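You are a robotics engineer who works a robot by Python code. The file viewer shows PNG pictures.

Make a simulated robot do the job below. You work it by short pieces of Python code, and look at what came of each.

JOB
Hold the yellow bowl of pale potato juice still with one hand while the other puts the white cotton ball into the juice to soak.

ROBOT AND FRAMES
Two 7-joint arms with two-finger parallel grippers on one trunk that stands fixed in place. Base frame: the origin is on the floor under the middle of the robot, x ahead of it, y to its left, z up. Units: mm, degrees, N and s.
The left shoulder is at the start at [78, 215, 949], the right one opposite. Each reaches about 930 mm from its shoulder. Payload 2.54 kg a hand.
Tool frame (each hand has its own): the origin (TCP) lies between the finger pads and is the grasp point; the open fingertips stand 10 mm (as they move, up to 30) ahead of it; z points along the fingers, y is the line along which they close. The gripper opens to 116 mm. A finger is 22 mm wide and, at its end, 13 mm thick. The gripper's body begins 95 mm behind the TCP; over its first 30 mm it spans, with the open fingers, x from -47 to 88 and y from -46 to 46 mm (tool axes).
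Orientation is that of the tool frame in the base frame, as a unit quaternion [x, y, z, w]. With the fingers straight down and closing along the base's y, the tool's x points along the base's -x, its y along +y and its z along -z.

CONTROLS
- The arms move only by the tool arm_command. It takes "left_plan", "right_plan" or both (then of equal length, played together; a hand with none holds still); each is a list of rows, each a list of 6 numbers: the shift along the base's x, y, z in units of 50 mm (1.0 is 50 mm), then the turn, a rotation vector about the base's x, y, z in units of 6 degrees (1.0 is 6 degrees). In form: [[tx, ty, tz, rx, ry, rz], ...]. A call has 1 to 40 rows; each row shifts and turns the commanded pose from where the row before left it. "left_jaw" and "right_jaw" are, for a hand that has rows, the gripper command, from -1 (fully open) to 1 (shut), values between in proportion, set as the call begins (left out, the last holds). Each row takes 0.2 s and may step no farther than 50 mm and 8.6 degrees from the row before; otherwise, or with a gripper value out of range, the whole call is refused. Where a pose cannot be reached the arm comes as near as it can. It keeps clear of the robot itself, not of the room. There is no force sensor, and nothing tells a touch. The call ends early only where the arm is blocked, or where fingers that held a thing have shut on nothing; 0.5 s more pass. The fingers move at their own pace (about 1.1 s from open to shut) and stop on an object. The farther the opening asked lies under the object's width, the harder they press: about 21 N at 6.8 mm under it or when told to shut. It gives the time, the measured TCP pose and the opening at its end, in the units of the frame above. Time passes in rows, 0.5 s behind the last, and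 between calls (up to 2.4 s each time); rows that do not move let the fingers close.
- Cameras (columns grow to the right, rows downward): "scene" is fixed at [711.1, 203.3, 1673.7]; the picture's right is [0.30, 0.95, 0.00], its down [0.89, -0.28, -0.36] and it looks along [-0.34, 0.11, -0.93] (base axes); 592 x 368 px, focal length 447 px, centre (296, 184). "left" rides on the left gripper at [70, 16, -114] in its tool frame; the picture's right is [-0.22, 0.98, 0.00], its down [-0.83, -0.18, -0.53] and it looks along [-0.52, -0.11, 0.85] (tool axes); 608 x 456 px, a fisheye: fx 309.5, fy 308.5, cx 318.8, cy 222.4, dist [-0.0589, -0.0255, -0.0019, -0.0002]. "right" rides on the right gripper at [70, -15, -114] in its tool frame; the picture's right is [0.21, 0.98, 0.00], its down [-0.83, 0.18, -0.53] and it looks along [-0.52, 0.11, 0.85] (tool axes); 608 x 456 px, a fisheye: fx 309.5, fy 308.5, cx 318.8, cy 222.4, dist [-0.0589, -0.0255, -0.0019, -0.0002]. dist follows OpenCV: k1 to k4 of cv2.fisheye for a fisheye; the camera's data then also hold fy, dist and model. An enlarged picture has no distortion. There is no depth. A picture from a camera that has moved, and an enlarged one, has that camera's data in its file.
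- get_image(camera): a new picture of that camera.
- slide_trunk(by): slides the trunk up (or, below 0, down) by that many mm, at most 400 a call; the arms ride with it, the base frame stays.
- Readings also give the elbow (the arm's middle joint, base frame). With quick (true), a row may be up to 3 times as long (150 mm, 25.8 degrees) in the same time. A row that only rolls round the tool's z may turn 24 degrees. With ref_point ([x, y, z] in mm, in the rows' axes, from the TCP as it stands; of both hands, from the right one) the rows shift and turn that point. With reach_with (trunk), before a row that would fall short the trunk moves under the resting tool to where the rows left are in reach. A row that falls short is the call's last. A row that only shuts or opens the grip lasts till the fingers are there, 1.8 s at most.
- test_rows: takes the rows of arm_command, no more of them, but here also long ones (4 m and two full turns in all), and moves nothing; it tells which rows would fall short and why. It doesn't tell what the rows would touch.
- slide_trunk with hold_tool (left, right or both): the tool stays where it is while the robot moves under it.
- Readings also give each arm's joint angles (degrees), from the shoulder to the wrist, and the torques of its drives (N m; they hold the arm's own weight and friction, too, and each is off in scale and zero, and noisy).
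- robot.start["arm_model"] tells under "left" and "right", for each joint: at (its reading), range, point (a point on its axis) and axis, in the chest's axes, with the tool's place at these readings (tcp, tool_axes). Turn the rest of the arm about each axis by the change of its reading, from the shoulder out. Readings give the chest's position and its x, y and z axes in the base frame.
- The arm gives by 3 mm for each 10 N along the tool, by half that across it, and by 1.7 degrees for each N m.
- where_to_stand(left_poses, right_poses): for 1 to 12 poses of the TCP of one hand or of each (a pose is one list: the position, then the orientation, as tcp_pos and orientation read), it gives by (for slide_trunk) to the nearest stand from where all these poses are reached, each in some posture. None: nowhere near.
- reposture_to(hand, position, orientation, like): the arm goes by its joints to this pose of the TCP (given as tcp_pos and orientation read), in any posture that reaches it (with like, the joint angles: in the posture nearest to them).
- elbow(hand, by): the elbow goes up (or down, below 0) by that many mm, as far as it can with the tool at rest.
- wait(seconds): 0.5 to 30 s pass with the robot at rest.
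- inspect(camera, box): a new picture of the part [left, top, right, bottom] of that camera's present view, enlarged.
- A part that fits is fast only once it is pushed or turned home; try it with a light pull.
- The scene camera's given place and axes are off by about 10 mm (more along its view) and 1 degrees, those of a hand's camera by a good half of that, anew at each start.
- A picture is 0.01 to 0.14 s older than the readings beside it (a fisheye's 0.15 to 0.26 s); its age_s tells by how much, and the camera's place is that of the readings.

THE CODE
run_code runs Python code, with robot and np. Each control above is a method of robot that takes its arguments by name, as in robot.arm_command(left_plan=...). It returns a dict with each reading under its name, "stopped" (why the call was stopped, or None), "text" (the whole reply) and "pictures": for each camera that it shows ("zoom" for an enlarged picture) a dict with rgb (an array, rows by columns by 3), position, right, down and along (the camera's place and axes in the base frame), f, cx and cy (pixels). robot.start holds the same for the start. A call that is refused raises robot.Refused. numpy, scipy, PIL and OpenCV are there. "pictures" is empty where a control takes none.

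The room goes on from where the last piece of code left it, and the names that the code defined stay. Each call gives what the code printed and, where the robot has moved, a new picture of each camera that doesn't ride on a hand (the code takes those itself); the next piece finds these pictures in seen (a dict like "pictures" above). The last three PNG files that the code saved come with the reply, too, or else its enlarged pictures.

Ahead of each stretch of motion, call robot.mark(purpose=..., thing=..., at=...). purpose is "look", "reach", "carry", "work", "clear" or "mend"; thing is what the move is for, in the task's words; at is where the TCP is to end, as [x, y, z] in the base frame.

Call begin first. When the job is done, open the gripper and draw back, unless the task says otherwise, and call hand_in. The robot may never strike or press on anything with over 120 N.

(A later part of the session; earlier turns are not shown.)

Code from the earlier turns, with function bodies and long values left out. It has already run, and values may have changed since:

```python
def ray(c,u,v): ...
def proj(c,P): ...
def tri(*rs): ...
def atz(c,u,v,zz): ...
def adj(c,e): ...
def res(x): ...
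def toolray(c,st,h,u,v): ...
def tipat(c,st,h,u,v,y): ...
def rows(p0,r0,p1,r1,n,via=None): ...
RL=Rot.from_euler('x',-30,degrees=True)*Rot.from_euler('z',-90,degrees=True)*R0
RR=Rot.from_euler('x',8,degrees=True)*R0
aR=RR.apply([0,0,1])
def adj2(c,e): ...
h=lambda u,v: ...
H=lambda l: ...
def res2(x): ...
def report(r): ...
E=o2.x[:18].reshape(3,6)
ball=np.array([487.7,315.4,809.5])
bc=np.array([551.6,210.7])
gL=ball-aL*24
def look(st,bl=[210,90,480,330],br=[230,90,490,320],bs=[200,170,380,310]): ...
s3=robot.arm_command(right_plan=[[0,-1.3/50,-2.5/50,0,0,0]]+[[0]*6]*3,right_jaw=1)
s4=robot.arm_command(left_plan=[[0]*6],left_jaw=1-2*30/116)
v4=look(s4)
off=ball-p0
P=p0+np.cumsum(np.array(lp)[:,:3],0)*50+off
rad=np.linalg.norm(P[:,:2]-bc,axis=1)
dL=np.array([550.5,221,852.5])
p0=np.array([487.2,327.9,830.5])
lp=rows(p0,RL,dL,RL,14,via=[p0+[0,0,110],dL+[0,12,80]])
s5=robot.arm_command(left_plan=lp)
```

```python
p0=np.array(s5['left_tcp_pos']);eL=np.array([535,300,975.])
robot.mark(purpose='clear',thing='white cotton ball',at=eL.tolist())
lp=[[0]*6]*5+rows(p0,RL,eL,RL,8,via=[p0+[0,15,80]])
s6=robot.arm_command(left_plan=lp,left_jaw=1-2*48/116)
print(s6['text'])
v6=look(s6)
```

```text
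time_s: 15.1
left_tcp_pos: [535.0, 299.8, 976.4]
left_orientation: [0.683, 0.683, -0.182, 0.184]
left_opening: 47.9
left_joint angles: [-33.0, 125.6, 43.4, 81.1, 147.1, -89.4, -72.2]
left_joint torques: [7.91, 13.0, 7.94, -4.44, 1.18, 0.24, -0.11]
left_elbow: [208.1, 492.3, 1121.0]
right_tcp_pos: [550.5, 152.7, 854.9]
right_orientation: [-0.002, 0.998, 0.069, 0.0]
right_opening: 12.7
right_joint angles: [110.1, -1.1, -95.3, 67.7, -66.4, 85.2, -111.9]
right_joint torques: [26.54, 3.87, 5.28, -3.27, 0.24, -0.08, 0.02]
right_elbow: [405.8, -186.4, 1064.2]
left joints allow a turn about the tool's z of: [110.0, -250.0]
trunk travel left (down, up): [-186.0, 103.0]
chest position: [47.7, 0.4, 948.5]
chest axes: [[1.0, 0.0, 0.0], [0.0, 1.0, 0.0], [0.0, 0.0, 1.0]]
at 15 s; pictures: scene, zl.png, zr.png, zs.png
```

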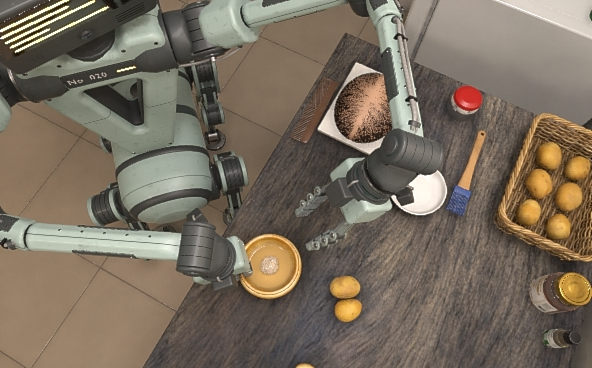

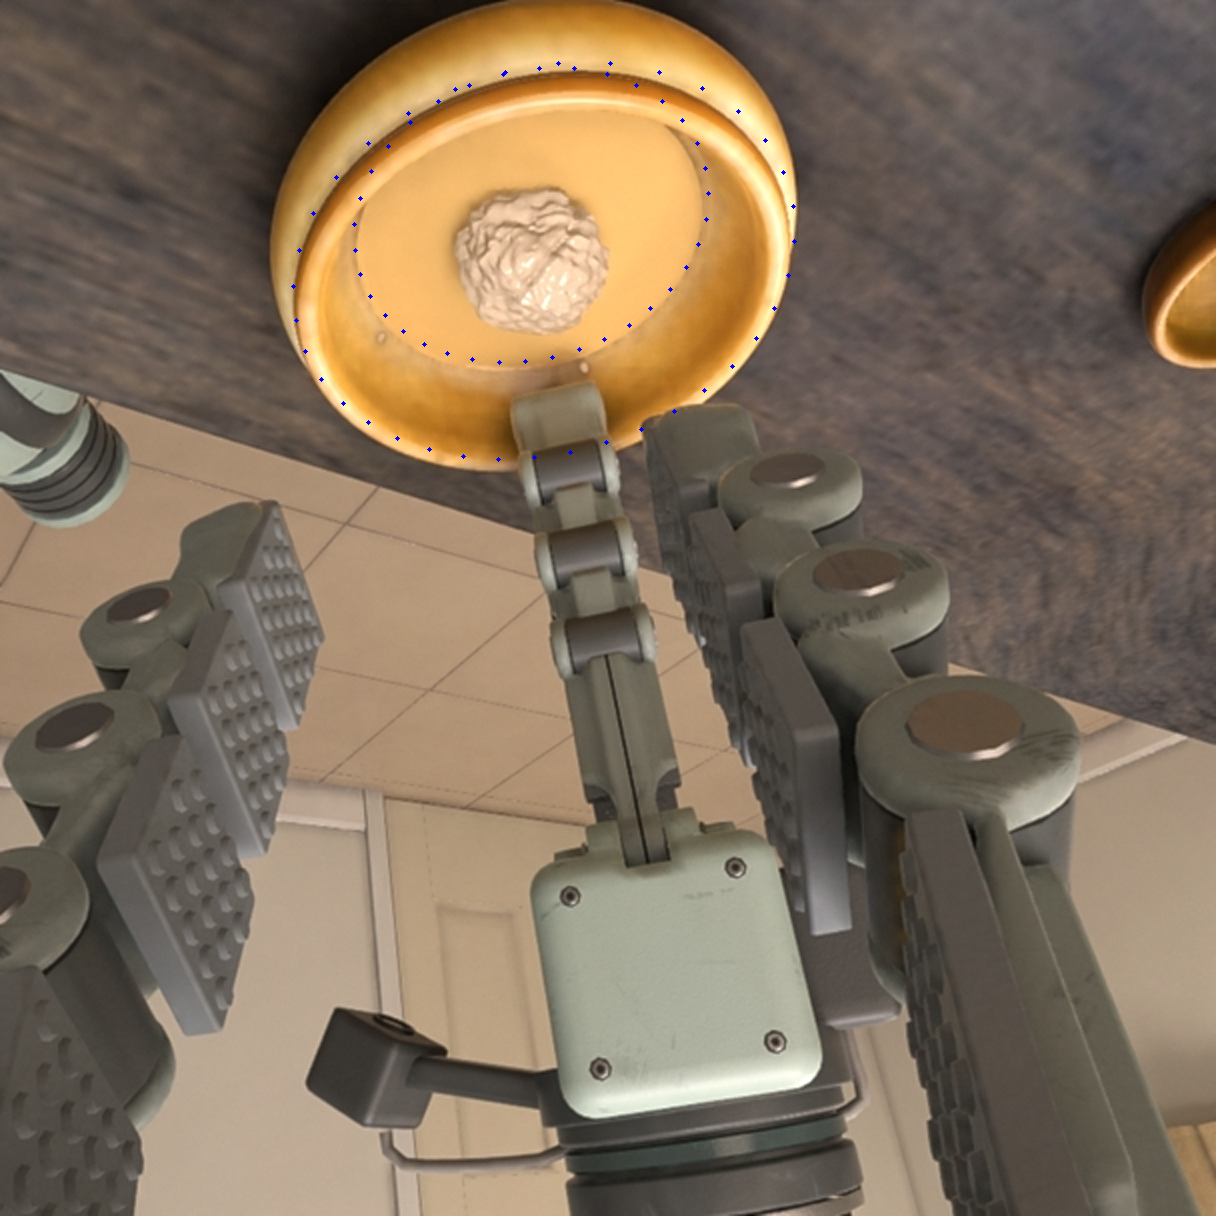

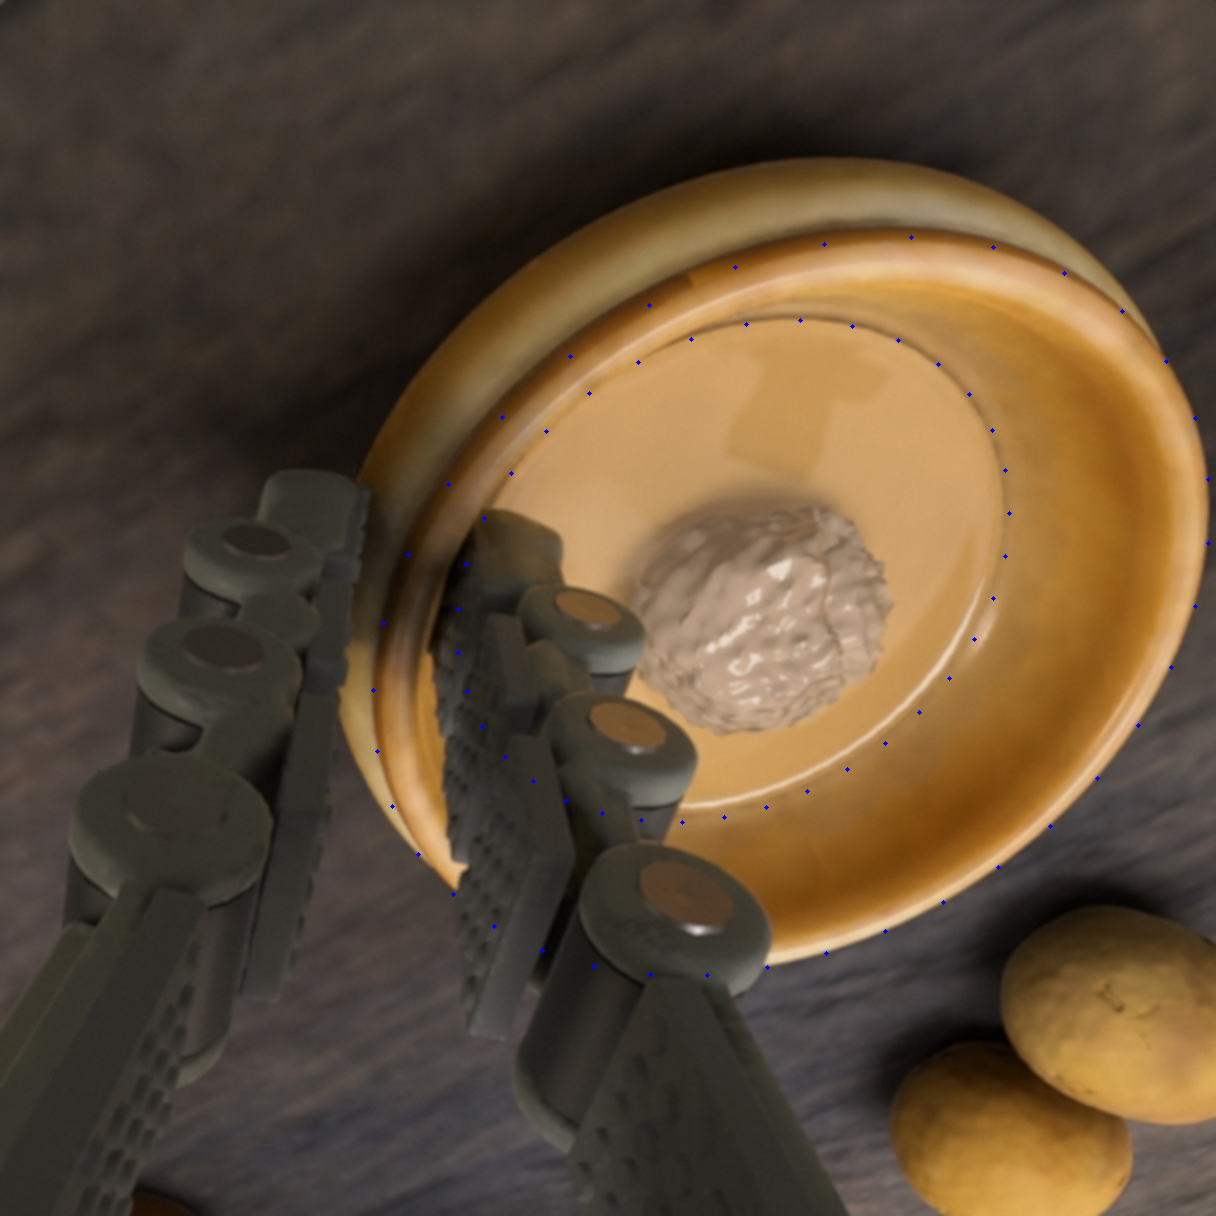

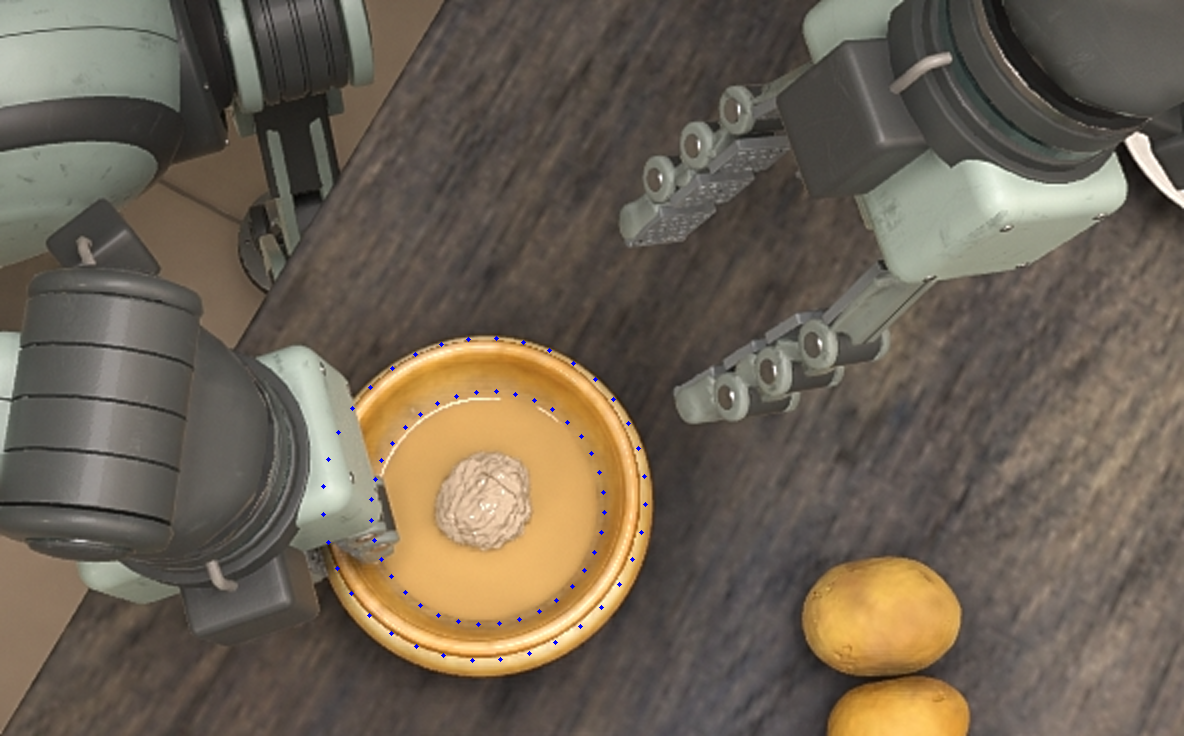

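```python
p0=np.array(s6['right_tcp_pos']);eR=np.array([515,95,985.])
rp=[[0]*6]*4+rows(p0,RR,eR,RR,8,via=[p0-aR*90])
t=robot.test_rows(right_plan=rp)['text'];assert t.startswith('every'),t
robot.mark(purpose='clear',thing='yellow bowl',at=eR.tolist())
s7=robot.arm_command(right_plan=rp,right_jaw=1-2*35/116)
print(s7['text'])
v7=look(s7)
```

```text
time_s: 18.6
left_tcp_pos: [535.6, 299.6, 975.6]
left_orientation: [0.683, 0.683, -0.181, 0.184]
left_opening: 47.9
left_joint angles: [-33.1, 125.6, 43.3, 81.2, 147.0, -89.3, -72.2]
left_joint torques: [8.61, 12.63, 8.49, -3.95, 1.13, 0.34, -0.02]
left_elbow: [207.1, 488.7, 1119.1]
right_tcp_pos: [515.0, 94.8, 985.7]
right_orientation: [-0.002, 0.998, 0.07, 0.001]
right_opening: 35.4
right_joint angles: [120.7, 6.9, -88.5, 71.7, -59.2, 96.3, -110.9]
right_joint torques: [24.44, 3.99, 5.1, -4.61, 0.27, -0.03, 0.06]
right_elbow: [379.6, -235.9, 1126.0]
right joints allow a turn about the tool's z of: [310.0, -60.0]
trunk travel left (down, up): [-186.0, 103.0]
chest position: [49.8, -1.3, 948.6]
chest axes: [[1.0, 0.0, -0.0001], [0.0, 1.0, 0.0], [0.0001, 0.0, 1.0]]
at 19 s; pictures: scene, zl.png, zr.png, zs.png
```

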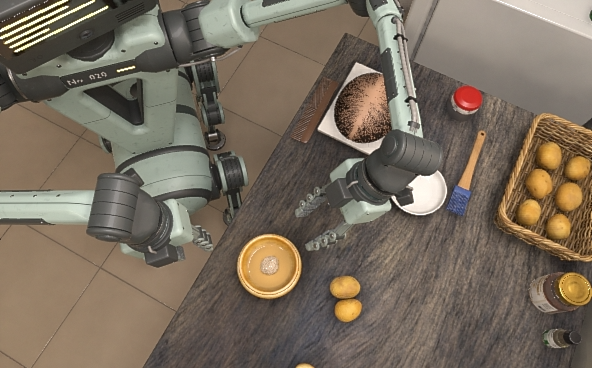

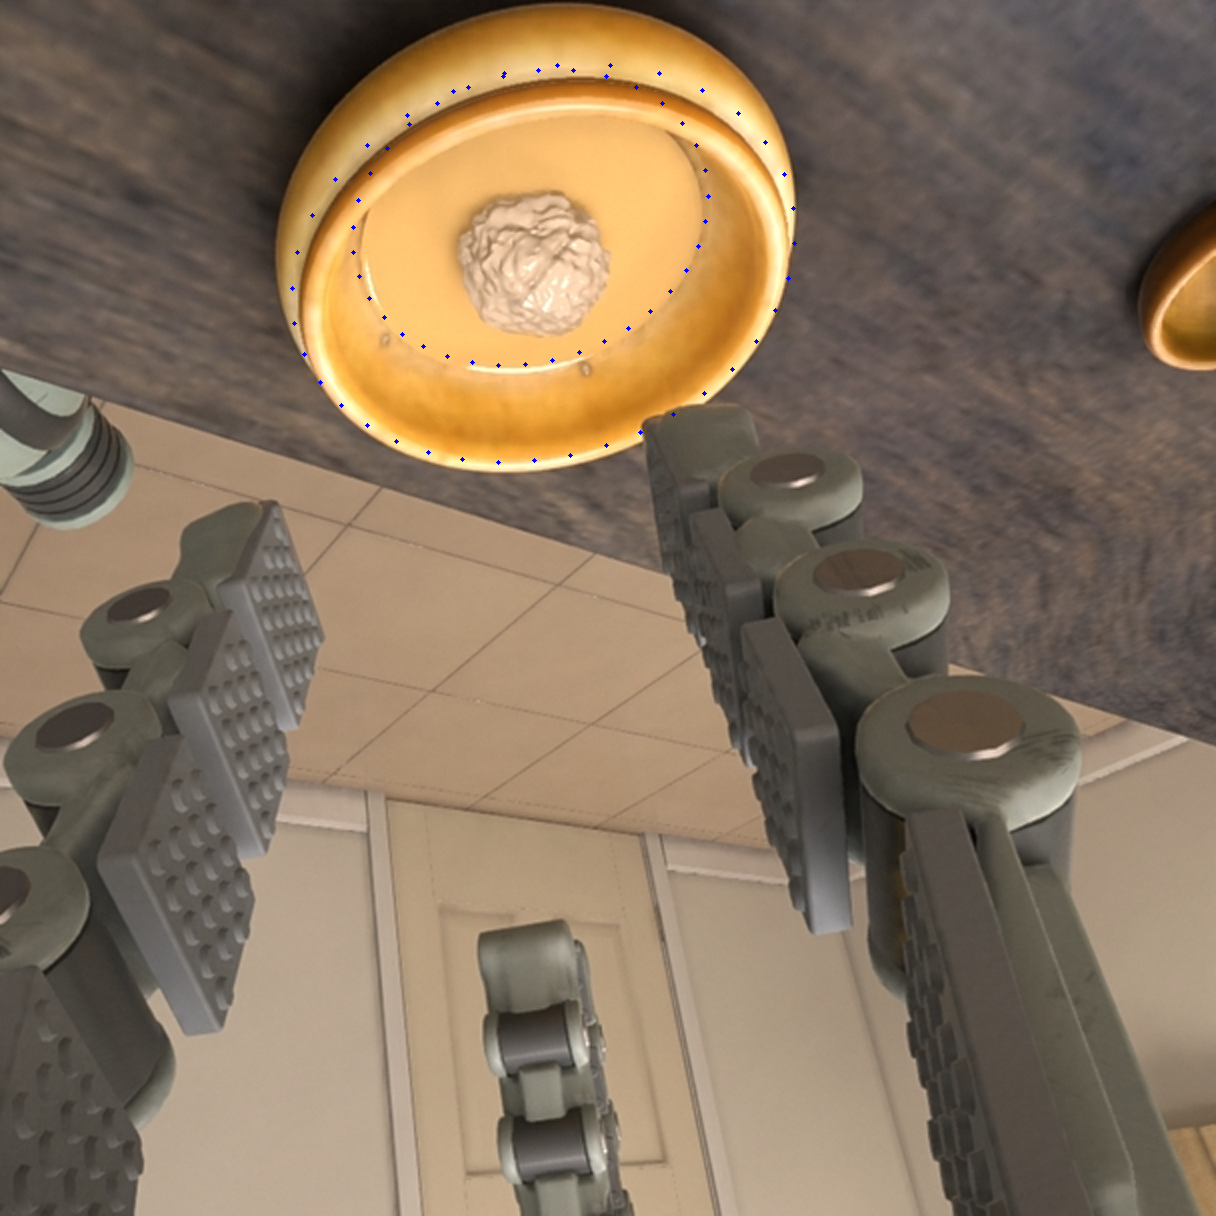

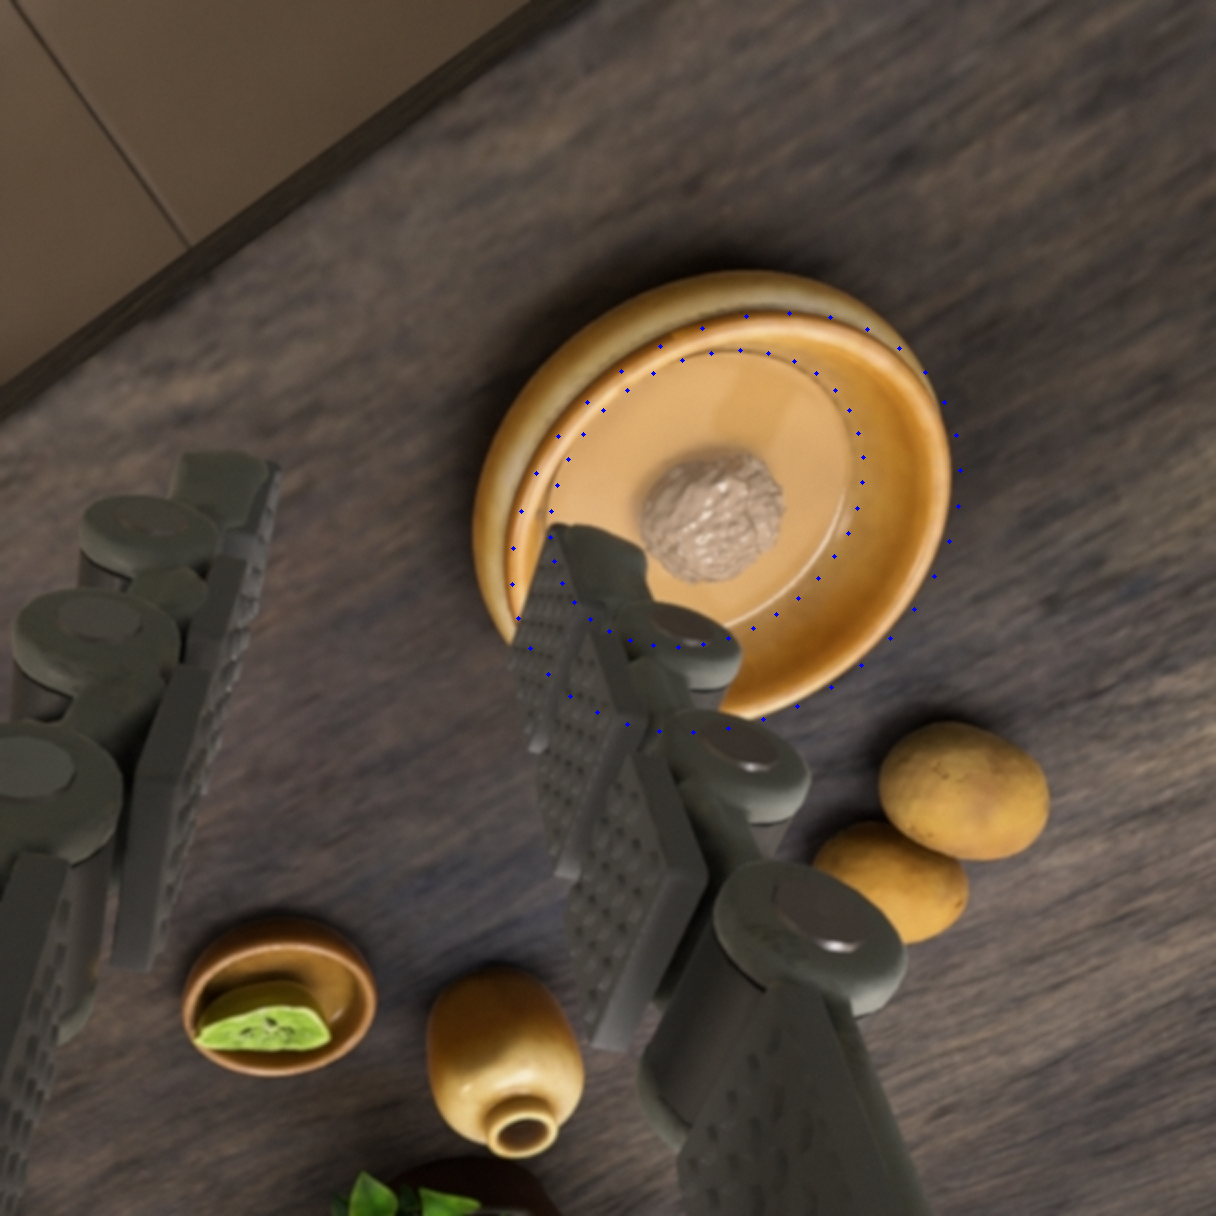

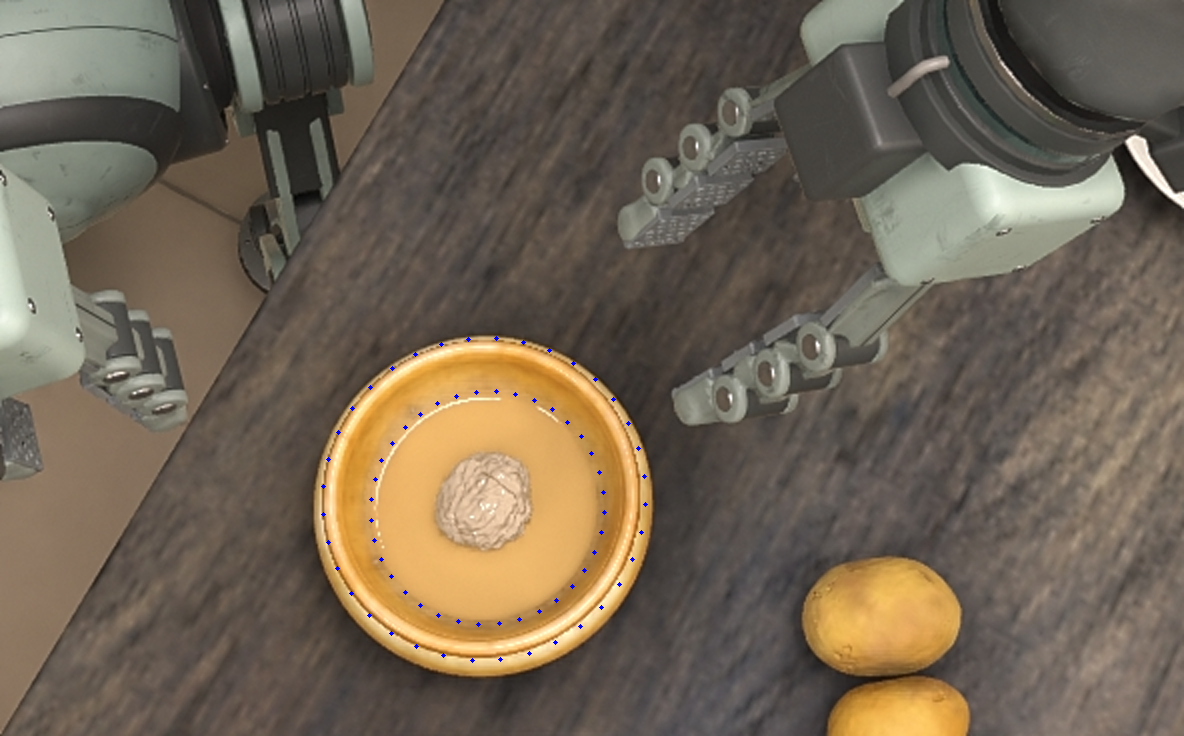

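Request:
hand_in()

```text
Handed in.
```

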